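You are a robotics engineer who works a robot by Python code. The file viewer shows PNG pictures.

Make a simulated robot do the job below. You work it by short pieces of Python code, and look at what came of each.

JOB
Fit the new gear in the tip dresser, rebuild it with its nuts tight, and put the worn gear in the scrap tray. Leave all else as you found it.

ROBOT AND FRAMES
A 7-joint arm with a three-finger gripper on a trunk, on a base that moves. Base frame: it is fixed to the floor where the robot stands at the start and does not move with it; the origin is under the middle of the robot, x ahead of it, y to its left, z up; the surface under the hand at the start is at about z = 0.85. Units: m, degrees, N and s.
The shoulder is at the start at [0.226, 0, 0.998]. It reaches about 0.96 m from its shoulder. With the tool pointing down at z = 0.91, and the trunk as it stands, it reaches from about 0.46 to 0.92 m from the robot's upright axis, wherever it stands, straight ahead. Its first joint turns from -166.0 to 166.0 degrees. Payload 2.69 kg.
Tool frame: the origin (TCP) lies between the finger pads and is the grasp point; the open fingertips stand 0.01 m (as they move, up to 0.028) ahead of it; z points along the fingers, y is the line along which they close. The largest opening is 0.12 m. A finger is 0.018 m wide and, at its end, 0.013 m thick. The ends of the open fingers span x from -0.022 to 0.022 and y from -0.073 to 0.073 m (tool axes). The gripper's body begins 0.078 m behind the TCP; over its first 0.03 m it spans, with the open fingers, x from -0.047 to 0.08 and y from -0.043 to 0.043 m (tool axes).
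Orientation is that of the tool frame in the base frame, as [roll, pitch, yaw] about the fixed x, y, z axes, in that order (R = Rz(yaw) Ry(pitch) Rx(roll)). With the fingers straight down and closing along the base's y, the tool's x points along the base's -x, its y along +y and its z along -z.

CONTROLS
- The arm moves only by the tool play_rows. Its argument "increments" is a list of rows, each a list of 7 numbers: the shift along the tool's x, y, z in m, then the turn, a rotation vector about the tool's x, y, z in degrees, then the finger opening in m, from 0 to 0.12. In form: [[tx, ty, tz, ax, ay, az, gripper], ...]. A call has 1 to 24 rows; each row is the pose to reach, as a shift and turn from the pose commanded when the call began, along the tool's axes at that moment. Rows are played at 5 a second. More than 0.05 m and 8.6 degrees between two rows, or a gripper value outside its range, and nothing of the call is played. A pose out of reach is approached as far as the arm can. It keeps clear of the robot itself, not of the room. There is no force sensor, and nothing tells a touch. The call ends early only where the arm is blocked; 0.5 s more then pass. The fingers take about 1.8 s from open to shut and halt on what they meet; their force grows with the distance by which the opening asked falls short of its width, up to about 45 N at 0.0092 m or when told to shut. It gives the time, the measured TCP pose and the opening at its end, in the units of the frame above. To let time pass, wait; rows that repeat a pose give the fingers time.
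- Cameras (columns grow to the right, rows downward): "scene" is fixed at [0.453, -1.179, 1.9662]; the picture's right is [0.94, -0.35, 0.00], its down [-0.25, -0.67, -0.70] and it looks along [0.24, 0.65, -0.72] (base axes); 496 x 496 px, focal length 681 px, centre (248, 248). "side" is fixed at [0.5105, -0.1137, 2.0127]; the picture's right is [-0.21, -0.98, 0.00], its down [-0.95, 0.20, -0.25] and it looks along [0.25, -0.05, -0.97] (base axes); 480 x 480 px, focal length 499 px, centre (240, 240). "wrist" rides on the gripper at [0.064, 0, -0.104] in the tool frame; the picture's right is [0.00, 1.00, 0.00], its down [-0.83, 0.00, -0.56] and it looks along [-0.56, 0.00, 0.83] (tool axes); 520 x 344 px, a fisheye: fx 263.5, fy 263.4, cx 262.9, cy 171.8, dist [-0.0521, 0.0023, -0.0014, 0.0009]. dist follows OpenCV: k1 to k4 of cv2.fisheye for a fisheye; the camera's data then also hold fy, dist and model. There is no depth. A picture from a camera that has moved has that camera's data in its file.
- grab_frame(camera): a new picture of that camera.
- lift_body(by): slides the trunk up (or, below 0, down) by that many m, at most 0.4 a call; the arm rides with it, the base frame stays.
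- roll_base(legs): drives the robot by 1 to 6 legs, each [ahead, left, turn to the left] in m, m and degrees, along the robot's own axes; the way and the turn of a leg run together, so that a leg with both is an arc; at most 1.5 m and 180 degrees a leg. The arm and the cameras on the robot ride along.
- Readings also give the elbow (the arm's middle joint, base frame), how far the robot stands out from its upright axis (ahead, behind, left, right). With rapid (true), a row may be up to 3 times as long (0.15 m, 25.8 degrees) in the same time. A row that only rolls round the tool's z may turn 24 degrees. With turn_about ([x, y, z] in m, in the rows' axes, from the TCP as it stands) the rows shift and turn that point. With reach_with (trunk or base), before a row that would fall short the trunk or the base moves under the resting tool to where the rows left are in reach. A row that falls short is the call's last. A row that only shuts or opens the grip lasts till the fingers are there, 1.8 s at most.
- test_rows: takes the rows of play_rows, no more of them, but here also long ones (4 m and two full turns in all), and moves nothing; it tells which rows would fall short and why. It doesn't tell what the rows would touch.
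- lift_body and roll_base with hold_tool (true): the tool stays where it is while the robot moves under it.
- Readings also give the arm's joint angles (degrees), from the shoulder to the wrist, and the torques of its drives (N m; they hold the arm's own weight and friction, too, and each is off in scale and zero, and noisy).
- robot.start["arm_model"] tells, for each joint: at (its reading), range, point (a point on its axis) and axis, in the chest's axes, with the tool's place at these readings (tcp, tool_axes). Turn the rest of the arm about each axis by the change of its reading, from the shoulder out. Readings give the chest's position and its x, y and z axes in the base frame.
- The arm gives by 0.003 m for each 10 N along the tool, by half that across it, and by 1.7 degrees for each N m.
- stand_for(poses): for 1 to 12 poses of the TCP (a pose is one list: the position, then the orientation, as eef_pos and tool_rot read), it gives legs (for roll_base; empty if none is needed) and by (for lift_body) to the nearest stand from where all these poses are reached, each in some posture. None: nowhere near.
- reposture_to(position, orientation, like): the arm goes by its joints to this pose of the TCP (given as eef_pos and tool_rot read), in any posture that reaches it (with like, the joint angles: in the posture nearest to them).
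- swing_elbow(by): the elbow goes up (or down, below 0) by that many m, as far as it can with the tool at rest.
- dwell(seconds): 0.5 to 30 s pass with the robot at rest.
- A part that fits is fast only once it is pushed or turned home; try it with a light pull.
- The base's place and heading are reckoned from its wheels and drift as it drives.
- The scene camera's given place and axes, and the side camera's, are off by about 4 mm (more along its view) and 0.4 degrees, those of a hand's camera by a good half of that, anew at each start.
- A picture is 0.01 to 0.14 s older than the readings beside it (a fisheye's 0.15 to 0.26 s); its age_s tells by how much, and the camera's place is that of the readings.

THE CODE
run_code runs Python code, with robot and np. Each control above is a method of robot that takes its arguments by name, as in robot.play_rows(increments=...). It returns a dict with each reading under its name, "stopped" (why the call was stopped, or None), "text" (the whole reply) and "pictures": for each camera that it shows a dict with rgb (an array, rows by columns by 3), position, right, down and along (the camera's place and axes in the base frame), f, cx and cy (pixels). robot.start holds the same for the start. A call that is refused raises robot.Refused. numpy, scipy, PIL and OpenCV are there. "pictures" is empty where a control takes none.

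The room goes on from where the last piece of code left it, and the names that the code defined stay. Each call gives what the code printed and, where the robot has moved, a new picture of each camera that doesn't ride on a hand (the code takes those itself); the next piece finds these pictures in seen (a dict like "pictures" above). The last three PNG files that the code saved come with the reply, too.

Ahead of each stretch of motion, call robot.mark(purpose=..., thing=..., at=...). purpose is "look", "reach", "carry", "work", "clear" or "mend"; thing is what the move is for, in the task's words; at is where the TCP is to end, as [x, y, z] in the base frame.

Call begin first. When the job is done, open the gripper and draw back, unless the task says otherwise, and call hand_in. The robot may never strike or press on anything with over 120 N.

Request:
begin()

```text
The code runs in /workdir/runs/start0.
clock: 0.0
eef_pos: [0.528, -0.0306, 1.0774]
tool_rot: [-180.0, 0.0, 180.0]
grip_width: 0.12
joint angles: [-60.4, 111.5, 48.2, 116.8, 48.8, 112.9, 106.7]
joint torques: [0.08, 10.78, -7.5, -3.87, -0.03, 0.01, -0.01]
elbow: [0.4076, 0.2718, 1.1521]
trunk travel left (down, up): [-0.575, 0.038]
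robot x, y, heading: [0.0005, 0.0027, 0.1]
stands out: [0.575, 0.306, 0.338, 0.306]
chest position: [0.1264, 0.0003, 0.9985]
chest axes: [[1.0, 0.0, 0.0], [0.0, 1.0, 0.0], [0.0, 0.0, 1.0]]
at 0 s; pictures: scene, side
```

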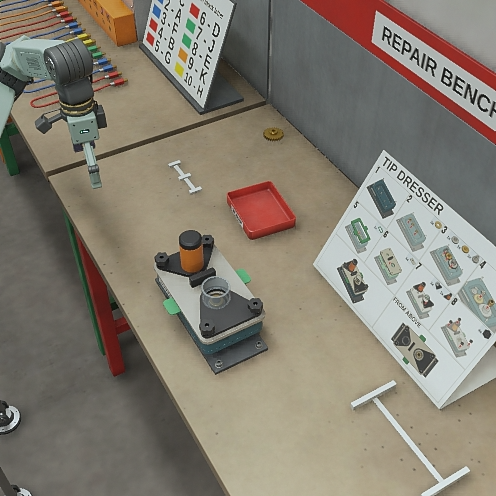

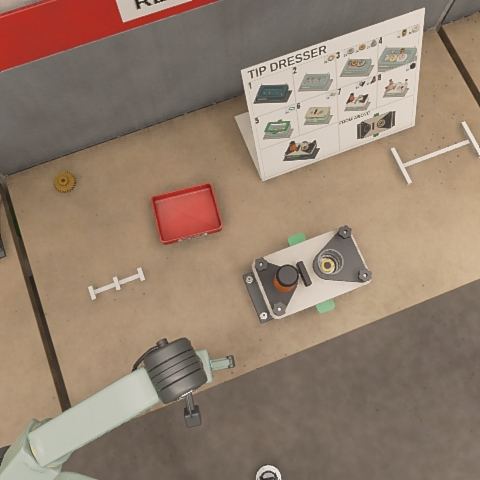

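```python
from PIL import Image
import cv2
print(robot.start.keys())
for k,v in robot.start.items():
    if k not in('pictures','text'): print(k,v)
P=robot.start['pictures']
for k,p in P.items():
    print(k,{a:b for a,b in p.items() if a!='rgb'})
def crop(p,x0,y0,x1,y1,s,name):
    im=Image.fromarray(np.asarray(p['rgb']).astype(np.uint8)).crop((x0,y0,x1,y1))
    im=im.resize((int((x1-x0)*s),int((y1-y0)*s)),Image.LANCZOS); im.save(name)
crop(P['scene'],306,140,496,410,4,'a.png')
crop(P['side'],230,0,430,190,5,'b.png')
crop(P['scene'],140,215,290,385,6,'c.png')
```

```text
dict_keys(['stopped', 'text', 'clock', 'eef_pos', 'tool_rot', 'grip_width', 'joint angles', 'joint torques', 'elbow', 'trunk travel left (down, up)', 'robot x, y, heading', 'stands out', 'chest position', 'chest axes', 'pictures', 'arm_model'])
stopped None
clock 0.0
eef_pos [0.528, -0.0306, 1.0774]
tool_rot [-180.0, 0.0, 180.0]
grip_width 0.12
joint angles [-60.4, 111.5, 48.2, 116.8, 48.8, 112.9, 106.7]
joint torques [0.08, 10.78, -7.5, -3.87, -0.03, 0.01, -0.01]
elbow [0.4076, 0.2718, 1.1521]
trunk travel left (down, up) [-0.575, 0.038]
robot x, y, heading [0.0005, 0.0027, 0.1]
stands out [0.575, 0.306, 0.338, 0.306]
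chest position [0.1264, 0.0003, 0.9985]
chest axes [[1.0, 0.0, 0.0], [0.0, 1.0, 0.0], [0.0, 0.0, 1.0]]
arm_model {'at': [-60.44, 111.46, 48.16, 116.83, 48.81, 112.87, 106.66], 'range': [[-164.0, 164.0], [-66.0, 124.0], [-147.0, 147.0], [2.0, 147.0], [-164.0, 164.0], [-115.0, 115.0], [-172.0, 172.0]], 'point': [[0.1, 0.0, 0.1], [0.1, 0.0, 0.0], [0.1496, 0.0874, 0.0395], [0.2839, 0.271, 0.1536], [0.3371, 0.1855, 0.2198], [0.4017, -0.0306, 0.315], [0.4017, -0.0306, 0.245]], 'axis': [[0.0, 0.0, -1.0], [0.8698, -0.4934, 0.0], [0.4592, 0.8095, 0.3659], [0.7147, -0.0921, -0.6933], [0.2635, -0.8828, 0.3889], [0.9582, 0.2861, -0.0001], [0.0, -0.0002, -1.0]], 'slides': [False, False, False, False, False, False, False], 'tcp': [0.4017, -0.0306, 0.0796], 'tool_axes': [[-1.0, 0.0006, 0.0], [0.0006, 1.0, -0.0002], [0.0, -0.0002, -1.0]]}
scene {'position': array([ 0.453 , -1.179 ,  1.9662]), 'right': array([ 0.9381, -0.3464,  0.    ]), 'down': array([-0.2485, -0.6728, -0.6968]), 'along': array([ 0.2414,  0.6537, -0.7172]), 'f': 681.4, 'cx': 248.0, 'cy': 248.0, 'age_s': 0.114}
wrist {'position': array([ 0.4644, -0.0317,  1.1822]), 'right': array([-4.4e-03,  1.0e+00,  9.0e-04]), 'down': array([0.8308, 0.0031, 0.5565]), 'along': array([ 0.5565,  0.0032, -0.8308]), 'f': 263.5, 'cx': 262.9, 'cy': 171.8, 'fy': 263.4, 'dist': array([-0.0521,  0.0023, -0.0014,  0.0009]), 'model': 'fisheye', 'age_s': 0.201}
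side {'position': array([ 0.5105, -0.1137,  2.0127]), 'right': array([-0.2073, -0.9783,  0.    ]), 'down': array([-0.9466,  0.2006, -0.2525]), 'along': array([ 0.247 , -0.0523, -0.9676]), 'f': 499.1, 'cx': 240.0, 'cy': 240.0, 'age_s': 0.118}
at 0 s; pictures: a.png, b.png, c.png
```

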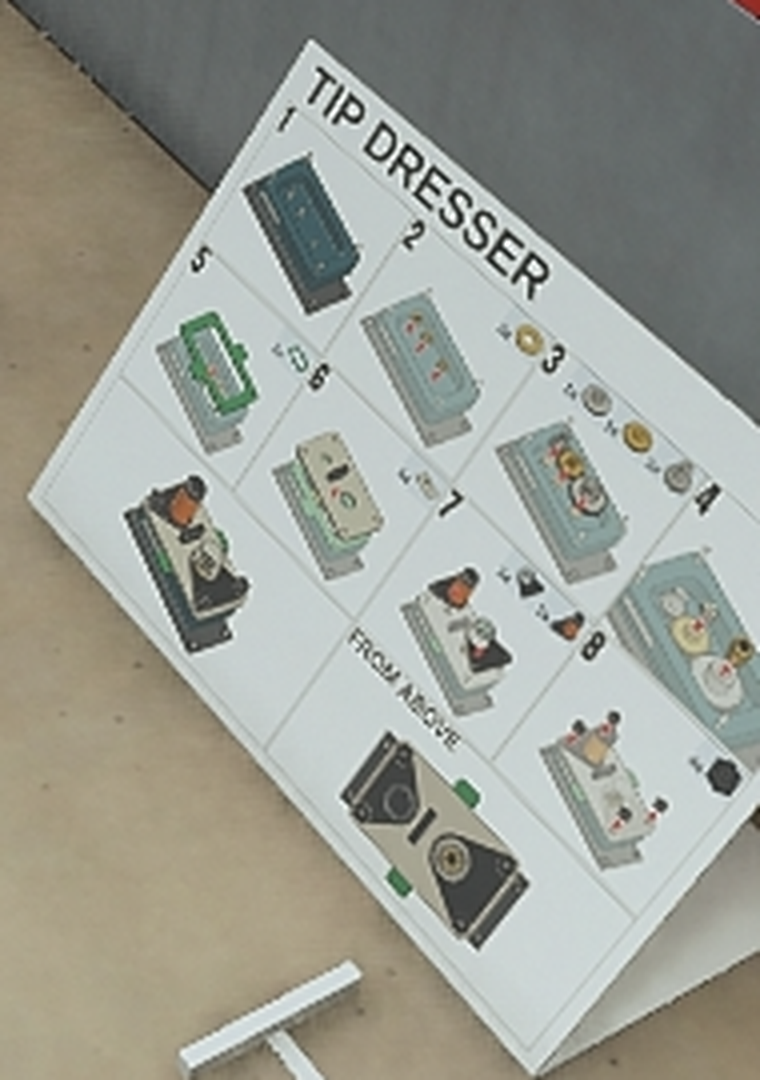

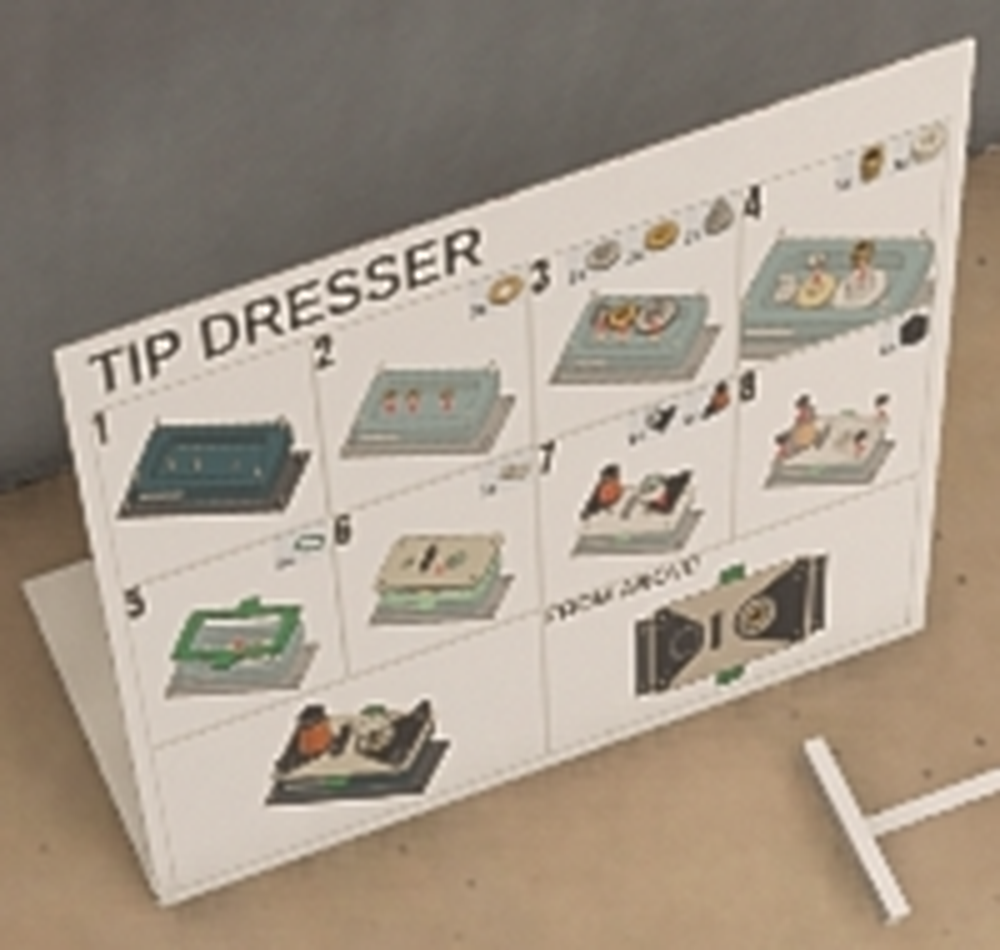

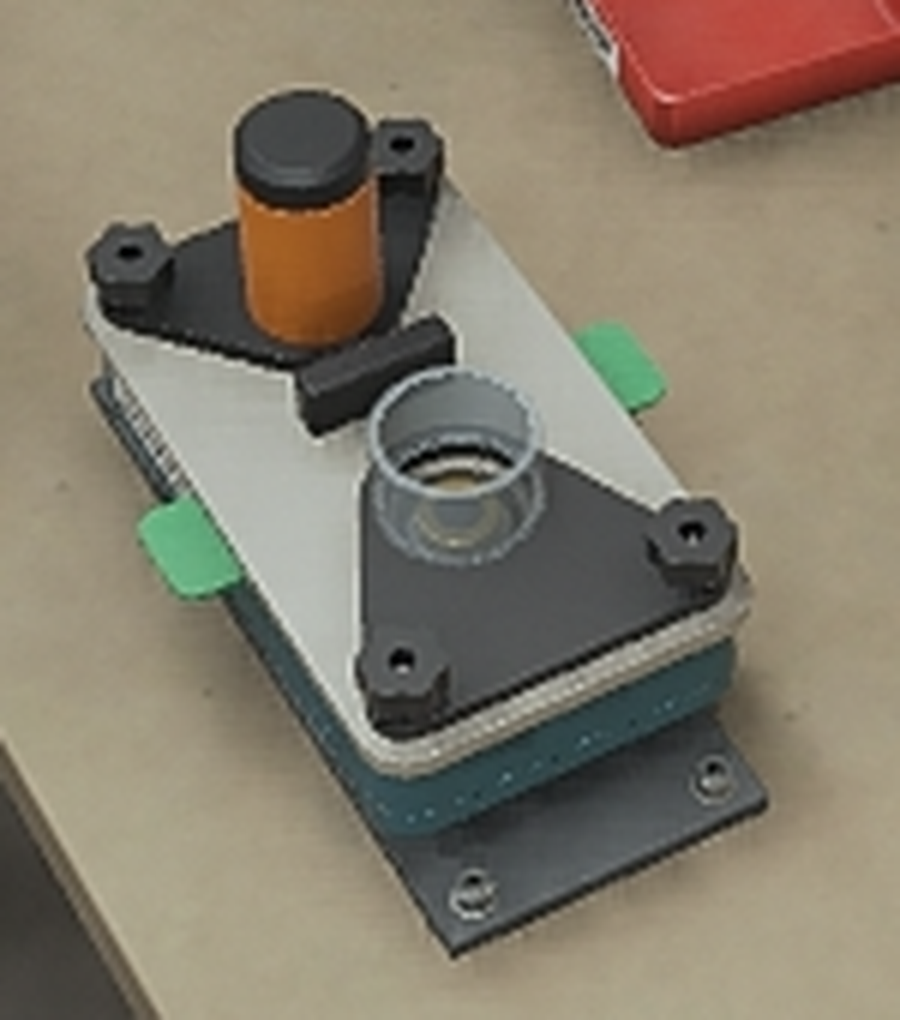

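```python
def grab(cam,n=1):
    ps=[robot.grab_frame(camera=cam)['pictures'][cam] for _ in range(n)]
    p=dict(ps[-1]); p['rgb']=np.mean([np.asarray(q['rgb'],float) for q in ps],0).clip(0,255).astype(np.uint8)
    return p
S0=grab('scene',6); D0=grab('side',6); W0=grab('wrist',3)
crop(W0,0,0,520,344,2,'a.png')
crop(D0,230,205,390,335,6,'b.png')
crop(D0,30,150,240,320,5,'c.png')
```

```text
at 0 s; pictures: a.png, b.png, c.png
```

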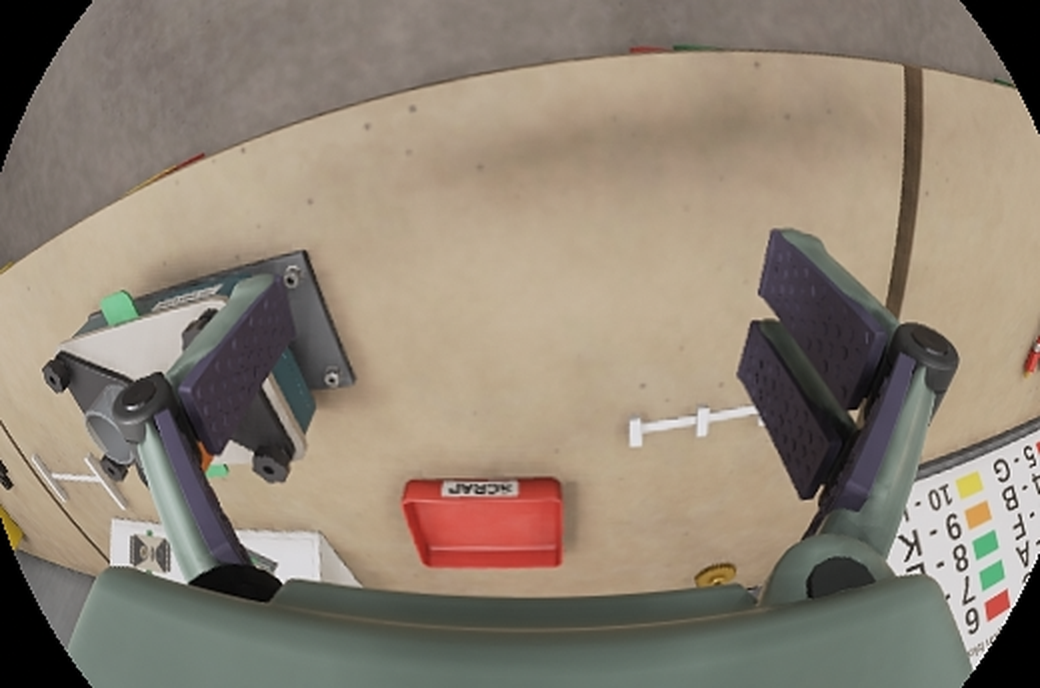

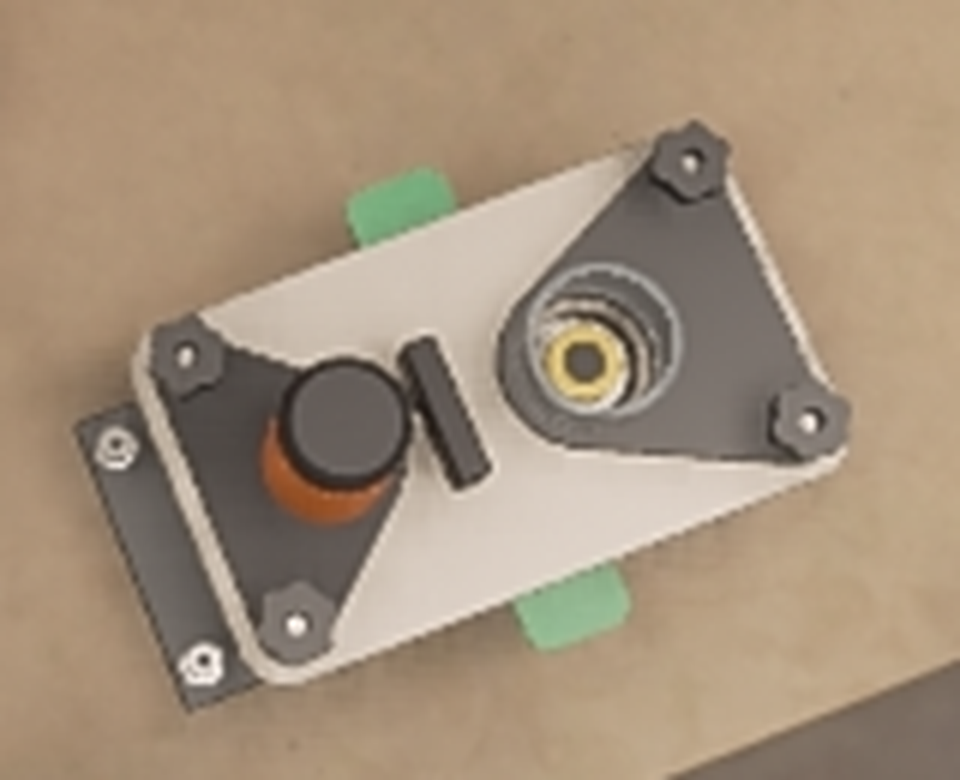

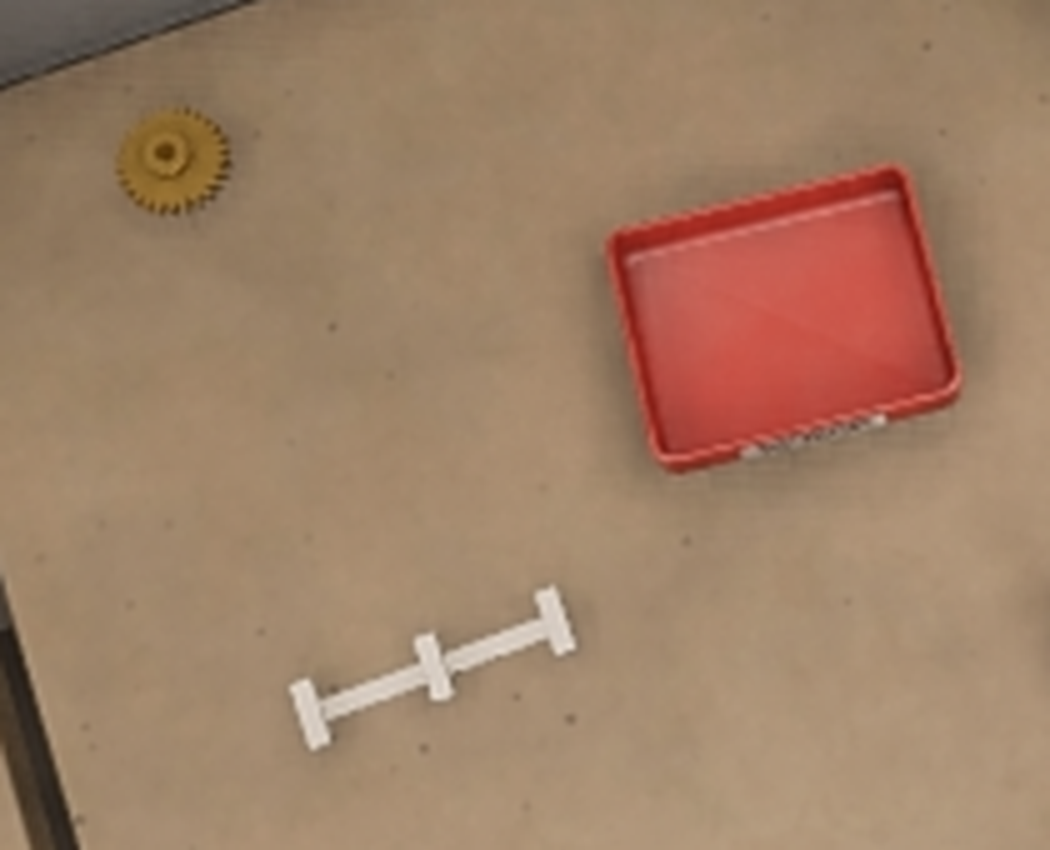

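```python
from scipy.spatial.transform import Rotation as Rot
np.set_printoptions(precision=4,suppress=True,linewidth=150)
def ray(p,u,v):
    if p.get('model')=='fisheye':
        K=np.array([[p['f'],0,p['cx']],[0,p['fy'],p['cy']],[0,0,1.]])
        x,y=cv2.fisheye.undistortPoints(np.array([[[u,v]]],float),K,np.array(p['dist'],float))[0,0]
    else:
        x,y=(u-p['cx'])/p['f'],(v-p['cy'])/p['f']
    d=x*np.array(p['right'])+y*np.array(p['down'])+np.array(p['along'])
    return np.array(p['position'],float),d/np.linalg.norm(d)
def proj(p,X):
    X=np.atleast_2d(X)-p['position']
    c=np.stack([X@p['right'],X@p['down'],X@p['along']],1)
    if p.get('model')=='fisheye':
        r=np.hypot(c[:,0],c[:,1]); th=np.arctan2(r,c[:,2]); k=p['dist']
        td=th*(1+k[0]*th**2+k[1]*th**4+k[2]*th**6+k[3]*th**8)
        s=td/np.maximum(r,1e-12)
        return np.stack([p['f']*c[:,0]*s+p['cx'],p['fy']*c[:,1]*s+p['cy']],1)
    return np.stack([p['f']*c[:,0]/c[:,2]+p['cx'],p['f']*c[:,1]/c[:,2]+p['cy']],1)
def onz(p,u,v,z):
    o,d=ray(p,u,v); return o+d*(z-o[2])/d[2]
def tri(*obs):
    A=np.zeros((3,3));b=np.zeros(3);rs=[]
    for p,u,v in obs:
        o,d=ray(p,u,v);M=np.eye(3)-np.outer(d,d);A+=M;b+=M@o;rs.append((o,M))
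    X=np.linalg.solve(A,b)
    return X,[round(float(np.linalg.norm(M@(X-o))),4) for o,M in rs]
def sc(x,y,x0,y0,s): return (x0+x/s-0.5,y0+y/s-0.5)
pairs={'nutFL(far,left)':((402,145),(186,355)),'nutNL':((129,252),(296,623)),'nutFR':((692,532),(690,162)),'nutNR':((402,660),(809,421)),
'motor top':((300,135),(346,420)),'guard top':((456,432),(606,340)),'handle top':((375,355),(446,410)),'tabF':((625,362),(402,203)),'tabN':((185,548),(575,610))}
for k,(a,b) in pairs.items():
    print(k,tri((S0,*sc(*a,140,215,6)),(D0,*sc(*b,230,205,6))))
print('gear',tri((S0,273,131),(D0,*sc(166,152,30,150,5))))
print('rack s',tri((S0,174,163.5),(D0,*sc(310,714,30,150,5))),tri((S0,194,190),(D0,*sc(555,621,30,150,5))))
print('rack L',tri((S0,373,394),(D0,401,166)),tri((S0,445,481),(D0,471,139)))
crop(S0,150,110,310,250,6,'a.png')
crop(S0,335,365,496,496,6,'b.png')
crop(D0,370,100,480,200,8,'c.png')
```

```text
nutFL(far,left) (array([ 0.72  , -0.2032,  0.9566]), [0.0007, 0.0007])
nutNL (array([ 0.6175, -0.2201,  0.9567]), [0.0003, 0.0003])
nutFR (array([ 0.7533, -0.4001,  0.9545]), [0.0014, 0.0014])
nutNR (array([ 0.6508, -0.4168,  0.9545]), [0.0011, 0.0011])
motor top (array([ 0.6744, -0.246 ,  1.0175]), [0.0002, 0.0002])
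guard top (array([ 0.6916, -0.3489,  0.9727]), [0.0012, 0.0012])
handle top (array([ 0.6819, -0.2907,  0.9528]), [0.001, 0.001])
tabF (array([ 0.7673, -0.2982,  0.9239]), [0.0015, 0.0015])
tabN (array([ 0.6048, -0.3239,  0.9225]), [0.0006, 0.0006])
gear (array([1.0426, 0.2189, 0.8624]), [0.0012, 0.0012])
rack s (array([0.7545, 0.1897, 0.8519]), [0.0006, 0.0006]) (array([0.7731, 0.0703, 0.8534]), [0.0016, 0.0016])
rack L (array([ 0.9114, -0.6083,  0.8569]), [0.0026, 0.0026]) (array([ 0.9463, -0.8033,  0.8561]), [0.0032, 0.0032])
at 0 s; pictures: a.png, b.png, c.png
```

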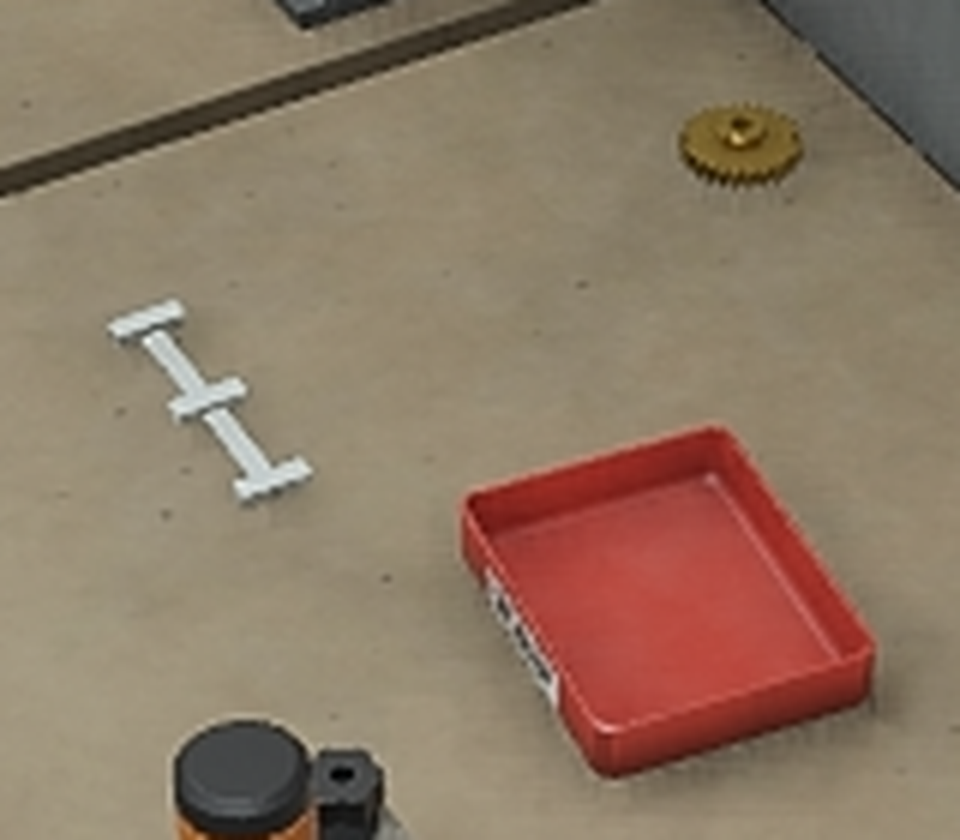

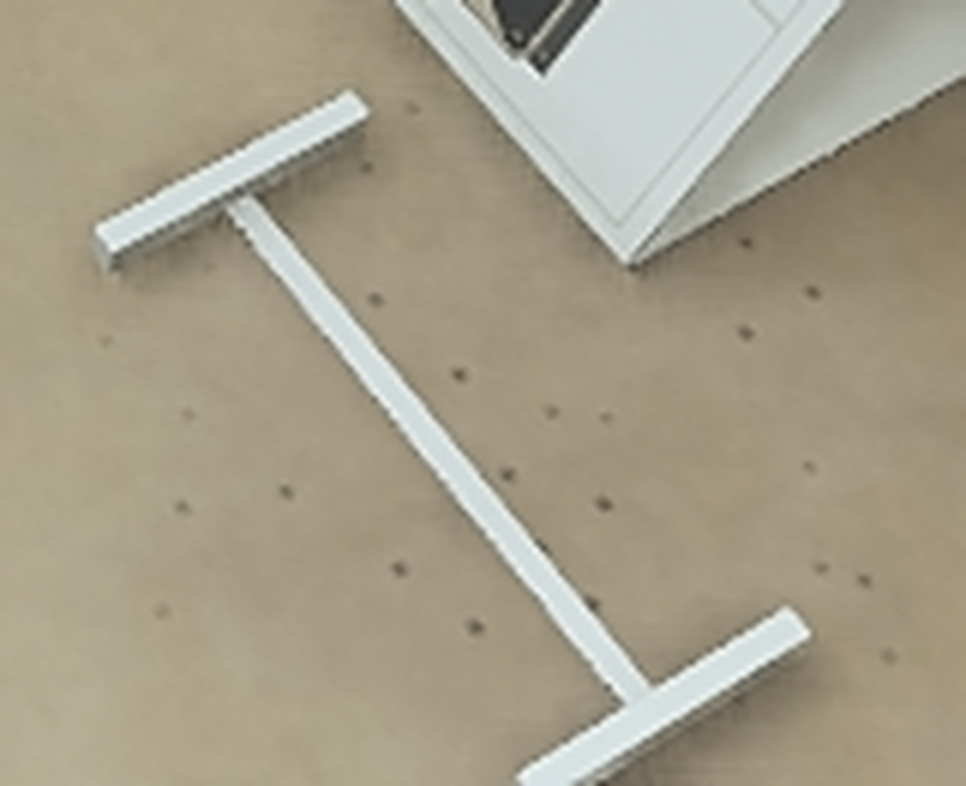

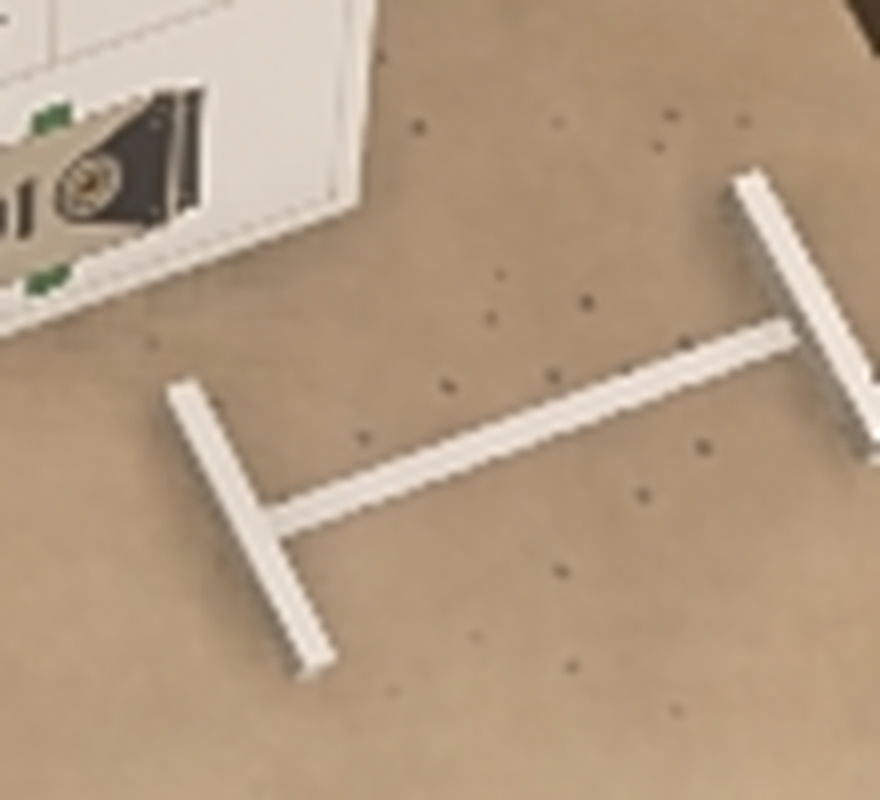

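```python
def ortho(p,x0,x1,y0,y1,z,res,interp=cv2.INTER_CUBIC):
    xs=np.arange(x1,x0,-res); ys=np.arange(y1,y0,-res)
    X,Y=np.meshgrid(xs,ys,indexing='ij')
    uv=proj(p,np.stack([X.ravel(),Y.ravel(),np.full(X.size,z)],1)).reshape(*X.shape,2).astype(np.float32)
    return cv2.remap(np.ascontiguousarray(p['rgb']).astype(np.uint8),uv[...,0],uv[...,1],interp)
def gridim(im,x1,y1,res,step):
    im=im.copy();H,W=im.shape[:2]
    for x in np.arange(np.floor(x1/step)*step,x1-H*res,-step):
        r=int(round((x1-x)/res)); cv2.line(im,(0,r),(W,r),(0,0,255),1); cv2.putText(im,'%.2f'%x,(2,r-2),0,0.4,(255,255,0),1)
    for y in np.arange(np.floor(y1/step)*step,y1-W*res,-step):
        c=int(round((y1-y)/res)); cv2.line(im,(c,0),(c,H),(0,0,255),1); cv2.putText(im,'%.2f'%y,(c+2,12),0,0.4,(255,255,0),1)
    return im
Image.fromarray(gridim(ortho(D0,0.3,1.3,-0.9,0.5,0.848,0.0014),1.3,0.5,0.0014,0.1)).save('a.png')
print('edge',onz(D0,70,408,0.848),onz(D0,479,285,0.848),onz(S0,50,178,0.848),onz(S0,228,494,0.848))
print('legs',onz(S0,116,373,0),onz(S0,10,415,0),onz(D0,268,476,0))
crop(S0,0,20,140,200,6,'b.png')
# sheet rectified
cs=[tri((S0,384,150),(D0,241,70)),tri((S0,313,264),(D0,262,181)),tri((S0,441,409),(D0,414,126))]
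print(cs)
A,B,C=[c[0] for c in cs]
def rect(p,res=0.0004):
    w=np.linalg.norm(C-B);h=np.linalg.norm(A-B)
    a,b=np.meshgrid(np.arange(0,w,res)/w,np.arange(0,h,res)/h)
    X=A+a[...,None]*(C-B)+b[...,None]*(B-A)
    uv=proj(p,X.reshape(-1,3)).reshape(*a.shape,2).astype(np.float32)
    return cv2.remap(p['rgb'],uv[...,0],uv[...,1],cv2.INTER_LANCZOS4)
Image.fromarray(np.vstack([rect(S0),rect(D0)])).save('c.png')
down=[180,0,180]
print(robot.stand_for(poses=[[1.0426,0.2189,0.878]+down,[1.0426,0.2189,0.95]+down,[0.753,-0.40,0.96]+down,[0.6175,-0.22,0.96]+down,[0.6175,-0.22,1.06]+down]))
```

```text
edge [0.5094 0.2719 0.848 ] [ 0.5839 -0.7049  0.848 ] [0.4432 0.2472 0.848 ] [ 0.5963 -0.6931  0.848 ]
legs [0.4858 0.211  0.    ] [0.1271 0.1712 0.    ] [ 0.1175 -0.1365  0.    ]
[(array([ 1.0924, -0.2389,  1.1141]), [0.0016, 0.0016]), (array([ 0.9447, -0.2612,  0.8527]), [0.0015, 0.0015]), (array([ 1.0159, -0.6769,  0.8486]), [0.0048, 0.0048])]
{'stopped': None, 'text': 'legs: [[0.225, -0.075, 0.0], [0.0, 0.0, 15.0]]\nby: 0.0', 'legs': [[0.225, -0.075, 0.0], [0.0, 0.0, 15.0]], 'by': 0.0, 'pictures': {}}
at 0 s; pictures: scene, side, a.png, b.png, c.png
```

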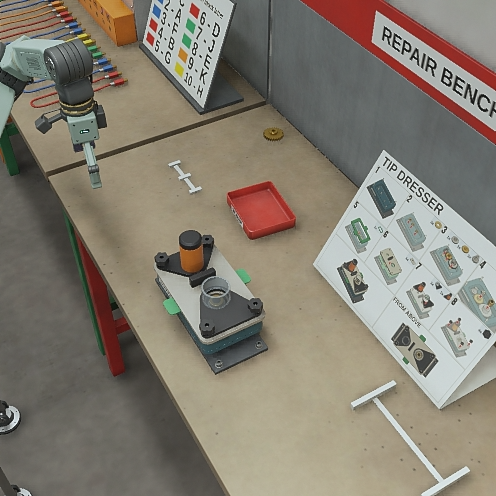

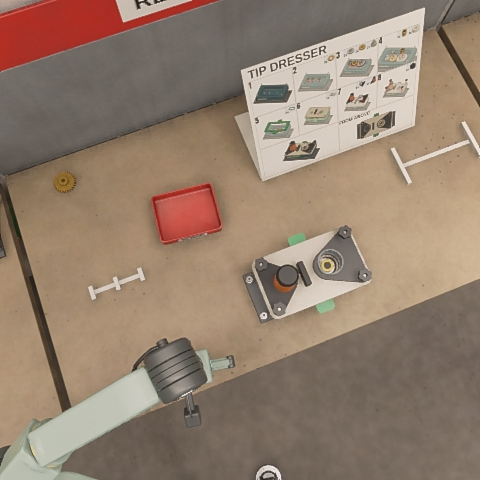

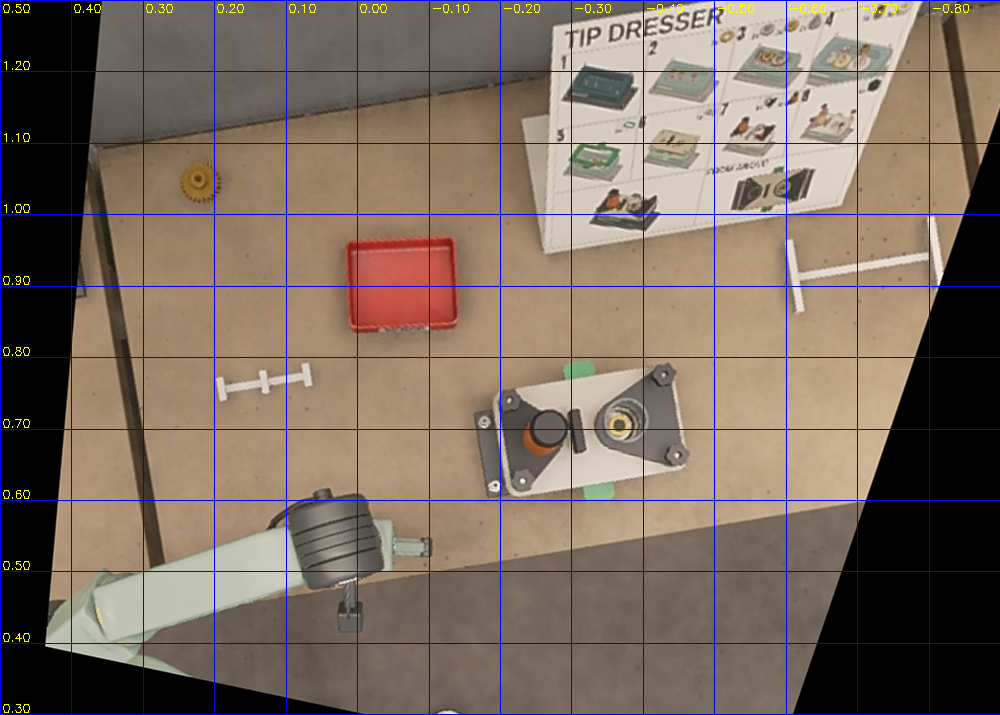

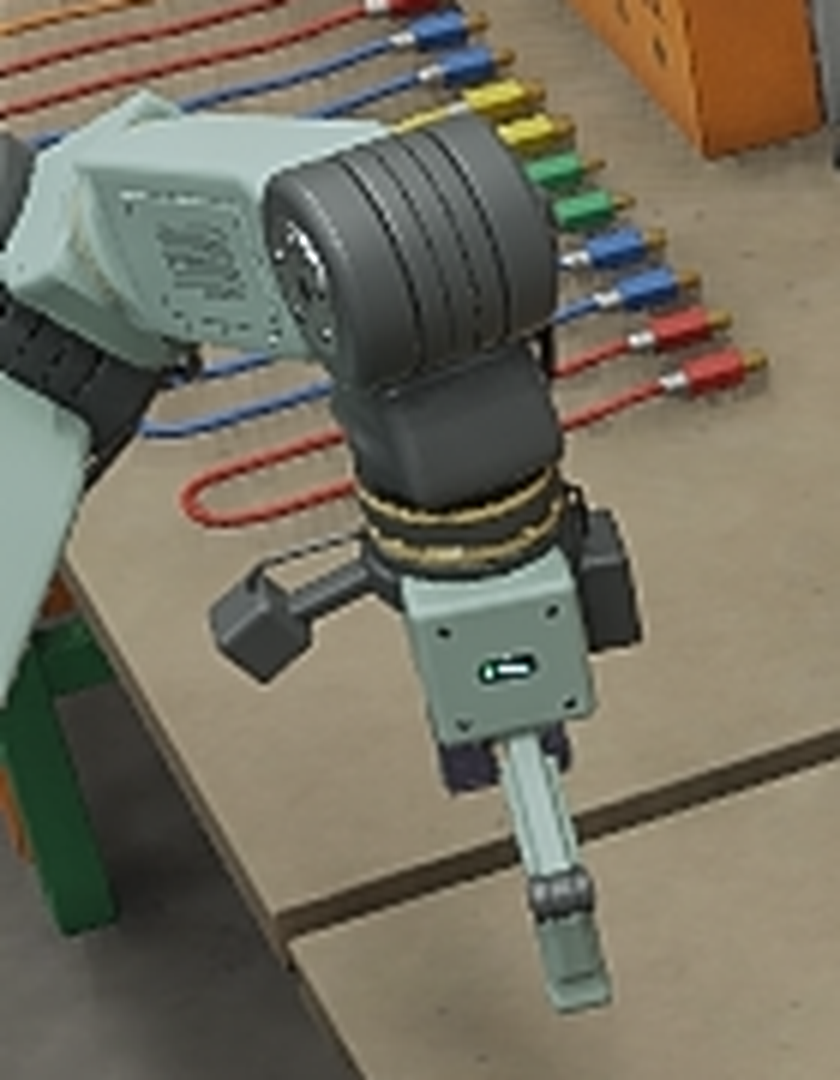

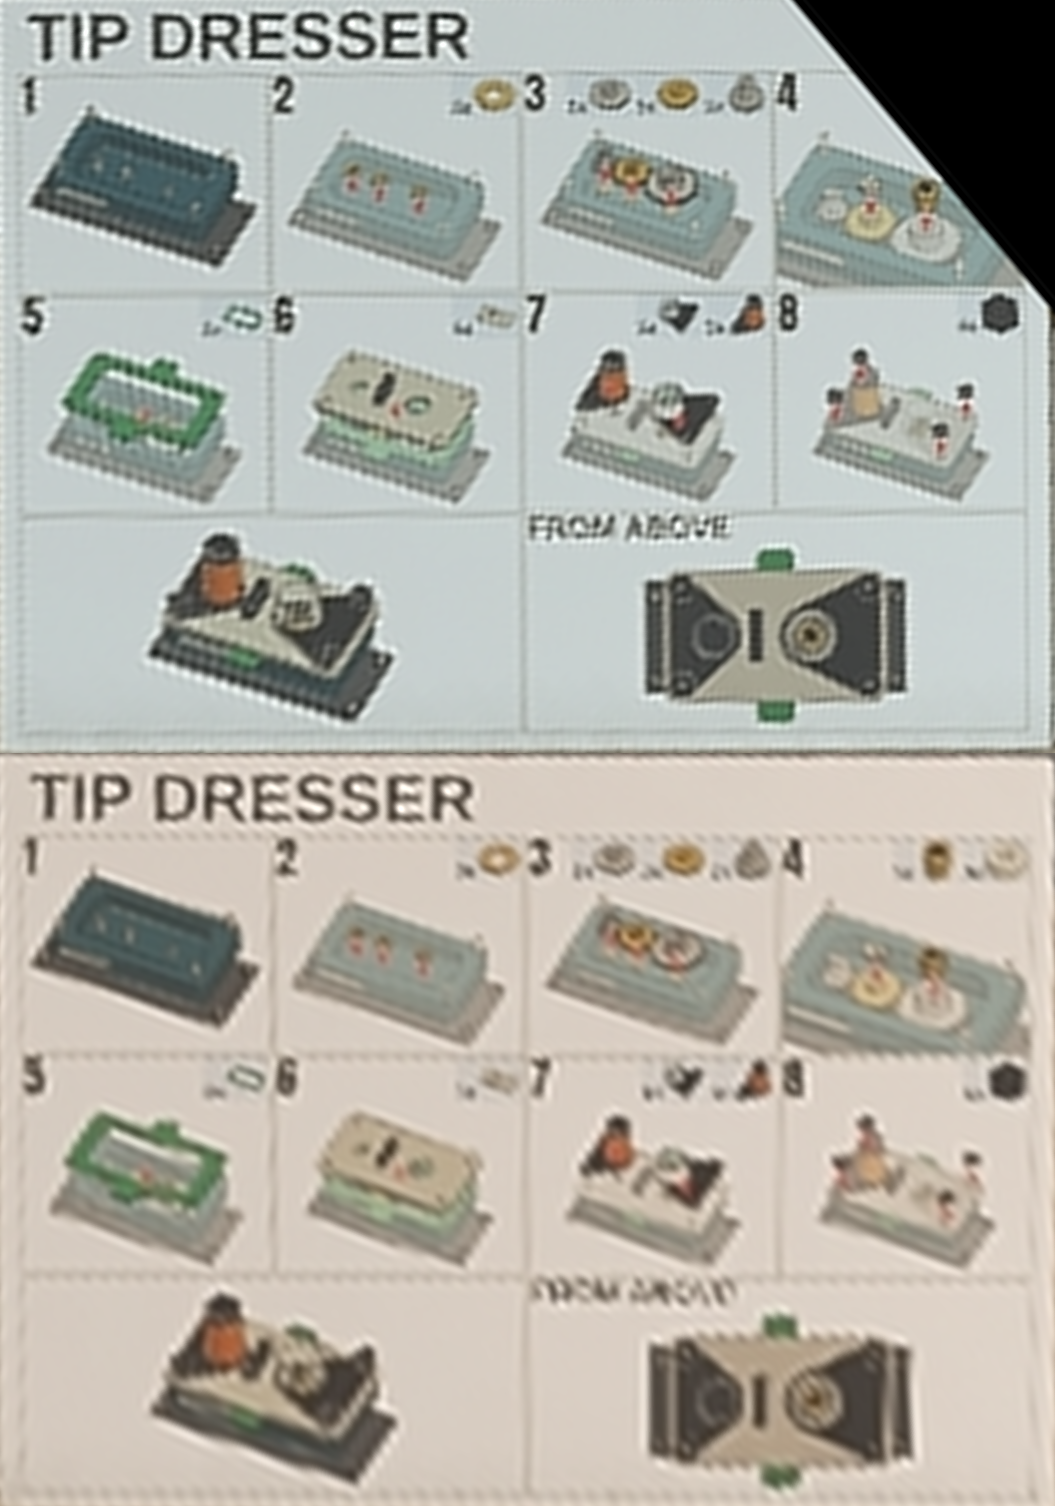

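```python
crop(S0,0,170,170,496,3,'a.png')
crop(D0,0,320,320,480,3.3,'b.png')
print(tri((S0,12,492),(D0,268,476)),tri((S0,8,415),(D0,268,476)))
AM=robot.start['arm_model']
q0=np.array(AM['at']);AP=np.array(AM['point']);AX=np.array(AM['axis']);AX/=np.linalg.norm(AX,axis=1)[:,None];QR=np.array(AM['range'])
def fk(q):
    R=np.eye(3);t=np.zeros(3);pts=[];axs=[]
    for i in range(7):
        pts.append(R@AP[i]+t);axs.append(R@AX[i])
        Ri=Rot.from_rotvec(AX[i]*np.radians(q[i]-q0[i])).as_matrix()
        t=t+R@(AP[i]-Ri@AP[i]);R=R@Ri
    return R@np.array(AM['tcp'])+t,R@np.array(AM['tool_axes']).T,np.array(pts),np.array(axs)
print(fk(q0)[:2])
# hand outline on the wrist picture
T0=np.array(robot.start['eef_pos']);R0=Rot.from_euler('xyz',robot.start['tool_rot'],degrees=True).as_matrix()
print('cam in tool',R0.T@(W0['position']-T0),R0.T@W0['right'],R0.T@W0['down'],R0.T@W0['along'])
im=cv2.resize(W0['rgb'],None,fx=2,fy=2,interpolation=cv2.INTER_CUBIC)
for x,y,z in [(0.022,.06,.01),(.004,.06,.01),(-.004,.06,.01),(-.022,.06,.01),(.009,-.06,.01),(-.009,-.06,.01),(0,0,0),(0.022,.06,-.03),(.009,-.06,-.03)]:
    u,v=proj(W0,T0+R0@[x,y,z])[0]; cv2.circle(im,(int(2*u+1),int(2*v+1)),3,(255,255,0),-1)
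Image.fromarray(im).save('c.png')
```

```text
(array([ 0.1231, -0.1355,  0.0707]), [0.0081, 0.0081]) (array([ 0.1998, -0.1314,  0.4422]), [0.004, 0.004])
(array([ 0.4017, -0.0306,  0.0796]), array([[-1.    ,  0.0006,  0.    ],
       [ 0.0006,  1.    , -0.0002],
       [ 0.    , -0.0002, -1.    ]]))
cam in tool [ 0.0636 -0.0011 -0.1048] [ 0.0044  1.     -0.0009] [-0.8308  0.0031 -0.5565] [-0.5565  0.0032  0.8308]
at 0 s; pictures: a.png, b.png, c.png
```

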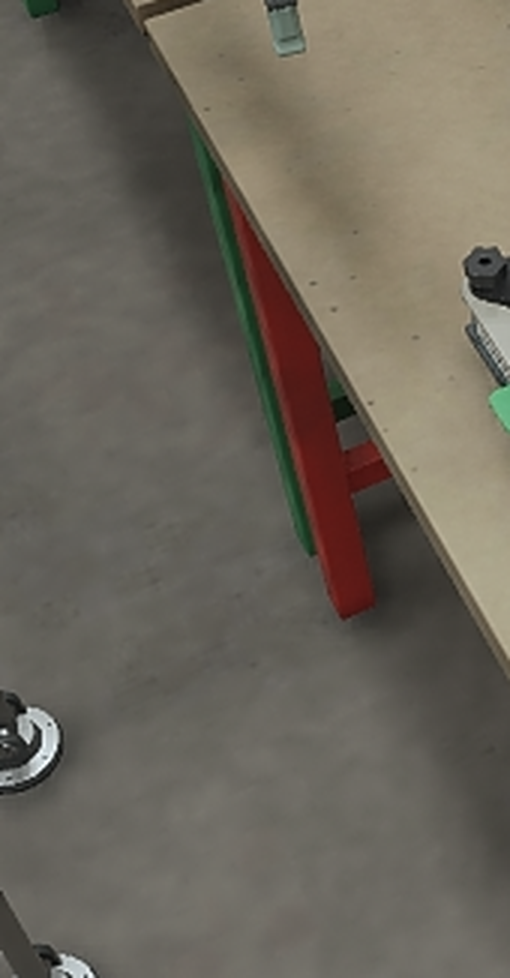

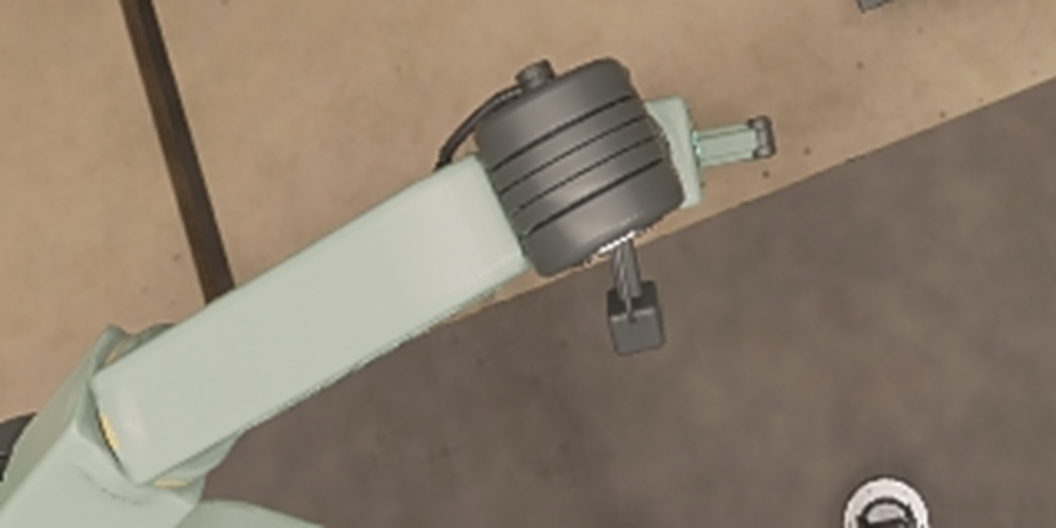

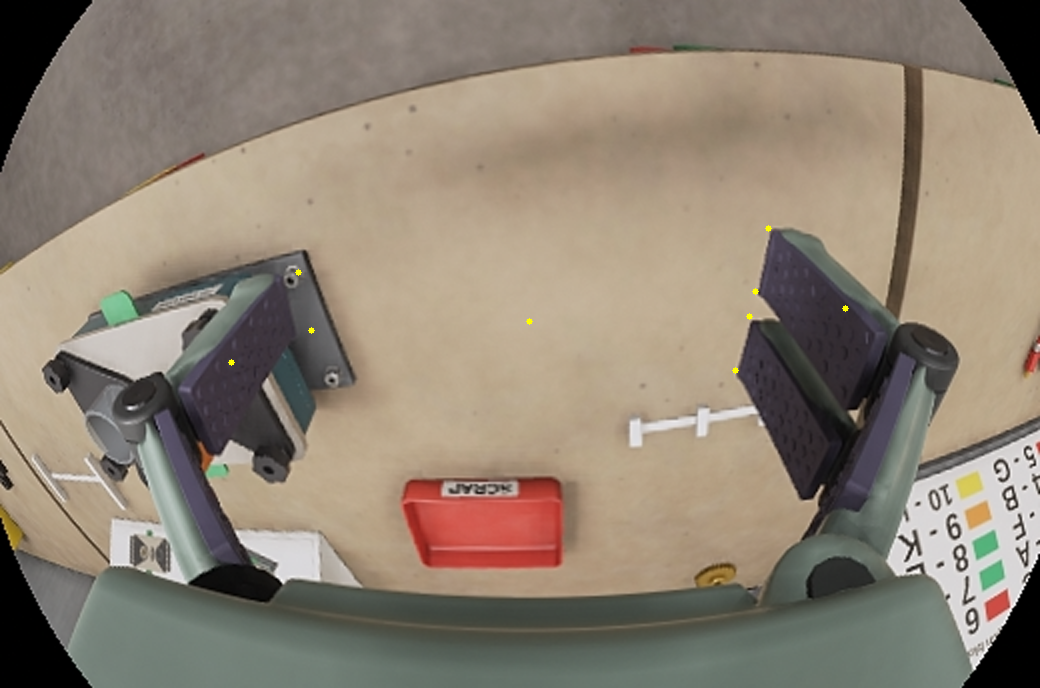

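```python
print('leg',[onz(S0,u,v,0) for u,v in [(109.5,369.5),(113.5,375.5),(124.5,371)]])
def tool(X): return R0.T@(X-T0)
print('cam box',tool(tri((S0,43.5,123),(D0,192.5,415))[0]))
print('thumb knuckle',tool(tri((S0,93,168.5),(D0,231,361))[0]))
print('wall',onz(D0,10,174,0.848),onz(D0,232,104,0.848),onz(S0,270,104,0.848),onz(S0,356,186,0.848))
def Rdown(yaw): # yaw=0: tool x toward the robot, closing along base y
    return Rot.from_euler('z',yaw,degrees=True).as_matrix()@np.diag([-1.,1,-1])
from scipy.optimize import least_squares
def ik_scan(pos,base,head,lift=0):
    Rb=Rot.from_euler('z',head,degrees=True).as_matrix()
    p=Rb.T@(np.array(pos)-[base[0],base[1],0])-[0.1264,0,0.9985+lift]
    w=p+[0,0,0.2354];s=np.array([0.1,0,0]);d=np.linalg.norm(w-s);L=0.3618
    if d>2*L: return 'far %.3f'%d
    n=(w-s)/d;h=np.sqrt(L*L-d*d/4);up=np.array([0,0,1.])-n*n[2];up/=np.linalg.norm(up);lf=np.cross(up,n)
    ok=[]
    for a in range(-10,181,2):
        e=s+n*d/2+h*(np.cos(np.radians(a))*up+np.sin(np.radians(a))*lf)
        j2=90+np.degrees(np.arcsin((e-s)[2]/L));j6=90+np.degrees(np.arcsin((w-e)[2]/L));j4=2*np.degrees(np.arccos(d/2/L))
        if j2<124 and j6<115 and j4<147: ok.append(a)
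    return (round(d,3),(ok[0],ok[-1]) if ok else None)
tg={'gear':(1.043,.219,.88),'gearup':(1.02,.2,.96),'NL':(.6175,-.22,.965),'NLup':(.6175,-.22,1.06),'FL':(.72,-.203,1.06),'FR':(.753,-.40,1.04),'motor up':(.674,-.246,1.07),'parkL':(.70,-.05,.88),'parkLup':(.70,-.05,1.03),'parkB':(.86,-.36,.96),'parkR':(.68,-.53,.98)}
for base,head in [((.155,.04),0),((.165,0),15),((.15,.07),0)]:
    print(base,head,{k:ik_scan(v,base,head) for k,v in tg.items()})
```

```text
leg [array([0.468 , 0.2327, 0.    ]), array([0.4756, 0.204 , 0.    ]), array([0.5149, 0.2089, 0.    ])]
cam box [ 0.0679  0.0028 -0.1187]
thumb knuckle [-0.0008 -0.071  -0.044 ]
wall [1.0936 0.3501 0.848 ] [ 1.1691 -0.232   0.848 ] [1.0891 0.3605 0.848 ] [ 1.1588 -0.0502  0.848 ]
(0.155, 0.04) 0 {'gear': (np.float64(0.695), (-10, 162)), 'gearup': (np.float64(0.687), (18, 120)), 'NL': (np.float64(0.405), (68, 100)), 'NLup': (np.float64(0.46), (76, 90)), 'FL': (np.float64(0.512), (76, 90)), 'FR': (np.float64(0.639), (66, 94)), 'motor up': (np.float64(0.511), (78, 88)), 'parkL': (np.float64(0.351), (62, 108)), 'parkLup': (np.float64(0.425), (74, 94)), 'parkB': (np.float64(0.654), (46, 110)), 'parkR': (np.float64(0.679), (38, 112))}
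(0.165, 0) 15 {'gear': (np.float64(0.689), (-10, 148)), 'gearup': (np.float64(0.681), (28, 116)), 'NL': (np.float64(0.416), (68, 100)), 'NLup': (np.float64(0.47), (76, 90)), 'FL': (np.float64(0.519), (76, 90)), 'FR': (np.float64(0.651), (64, 94)), 'motor up': (np.float64(0.521), (78, 88)), 'parkL': (np.float64(0.354), (62, 108)), 'parkLup': (np.float64(0.428), (74, 94)), 'parkB': (np.float64(0.664), (42, 112)), 'parkR': (np.float64(0.694), (18, 116))}
(0.15, 0.07) 0 {'gear': (np.float64(0.693), (-10, 156)), 'gearup': (np.float64(0.685), (22, 118)), 'NL': (np.float64(0.428), (68, 100)), 'NLup': (np.float64(0.48), (76, 90)), 'FL': (np.float64(0.53), (76, 90)), 'FR': (np.float64(0.663), (62, 96)), 'motor up': (np.float64(0.532), (76, 88)), 'parkL': (np.float64(0.364), (62, 108)), 'parkLup': (np.float64(0.436), (74, 94)), 'parkB': (np.float64(0.676), (34, 116)), 'parkR': (np.float64(0.707), (-10, 126))}
at 0 s; pictures: none, as the robot has not moved
```

```python
LOG=[]
def Rof(r): return Rot.from_euler('xyz',r['tool_rot'],degrees=True).as_matrix()
def yaw_of(R,near=0):
    y=np.degrees(np.arctan2(-R[0,1],R[1,1])); return y+360*round((near-y)/360)
def show(r):
    R=Rof(r)
    print('t',r['clock'],'pos',r['eef_pos'],'yaw %.2f'%yaw_of(R,C['yaw']),'tilt',np.round(np.degrees(R[:2,2]),2),'w',r['grip_width'],'err mm',np.round((np.array(r['eef_pos'])-C['p'])*1000,1),'q',r['joint angles'],'tq',r['joint torques'],'chest z',r['chest position'][2],'STOP:' if r['stopped'] else '',r['stopped'] or '')
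C={'p':T0.copy(),'yaw':0.,'tilt':np.zeros(3),'g':0.12}
robot.mark(purpose='reach',thing='nuts of the tip dresser',at=[0.686,0.065,1.077])
r=robot.roll_base(legs=[[0.16,-0.005,9.5]])
print(r['text'])
```

```text
clock: 1.6
eef_pos: [0.6794, 0.0663, 1.0768]
tool_rot: [-180.0, 0.0, -170.4]
grip_width: 0.12
joint angles: [-60.4, 111.5, 48.2, 116.8, 48.8, 112.9, 106.7]
joint torques: [0.41, 10.61, -7.36, -3.85, 0.0, 0.03, 0.0]
elbow: [0.5104, 0.344, 1.15]
trunk travel left (down, up): [-0.575, 0.038]
robot x, y, heading: [0.1515, 0.0061, 9.7]
stands out: [0.575, 0.306, 0.338, 0.306]
chest position: [0.2771, 0.0286, 0.9981]
chest axes: [[0.9858, 0.1677, -0.0003], [-0.1677, 0.9858, -0.0002], [0.0002, 0.0002, 1.0]]
at 2 s; pictures: scene, side
```

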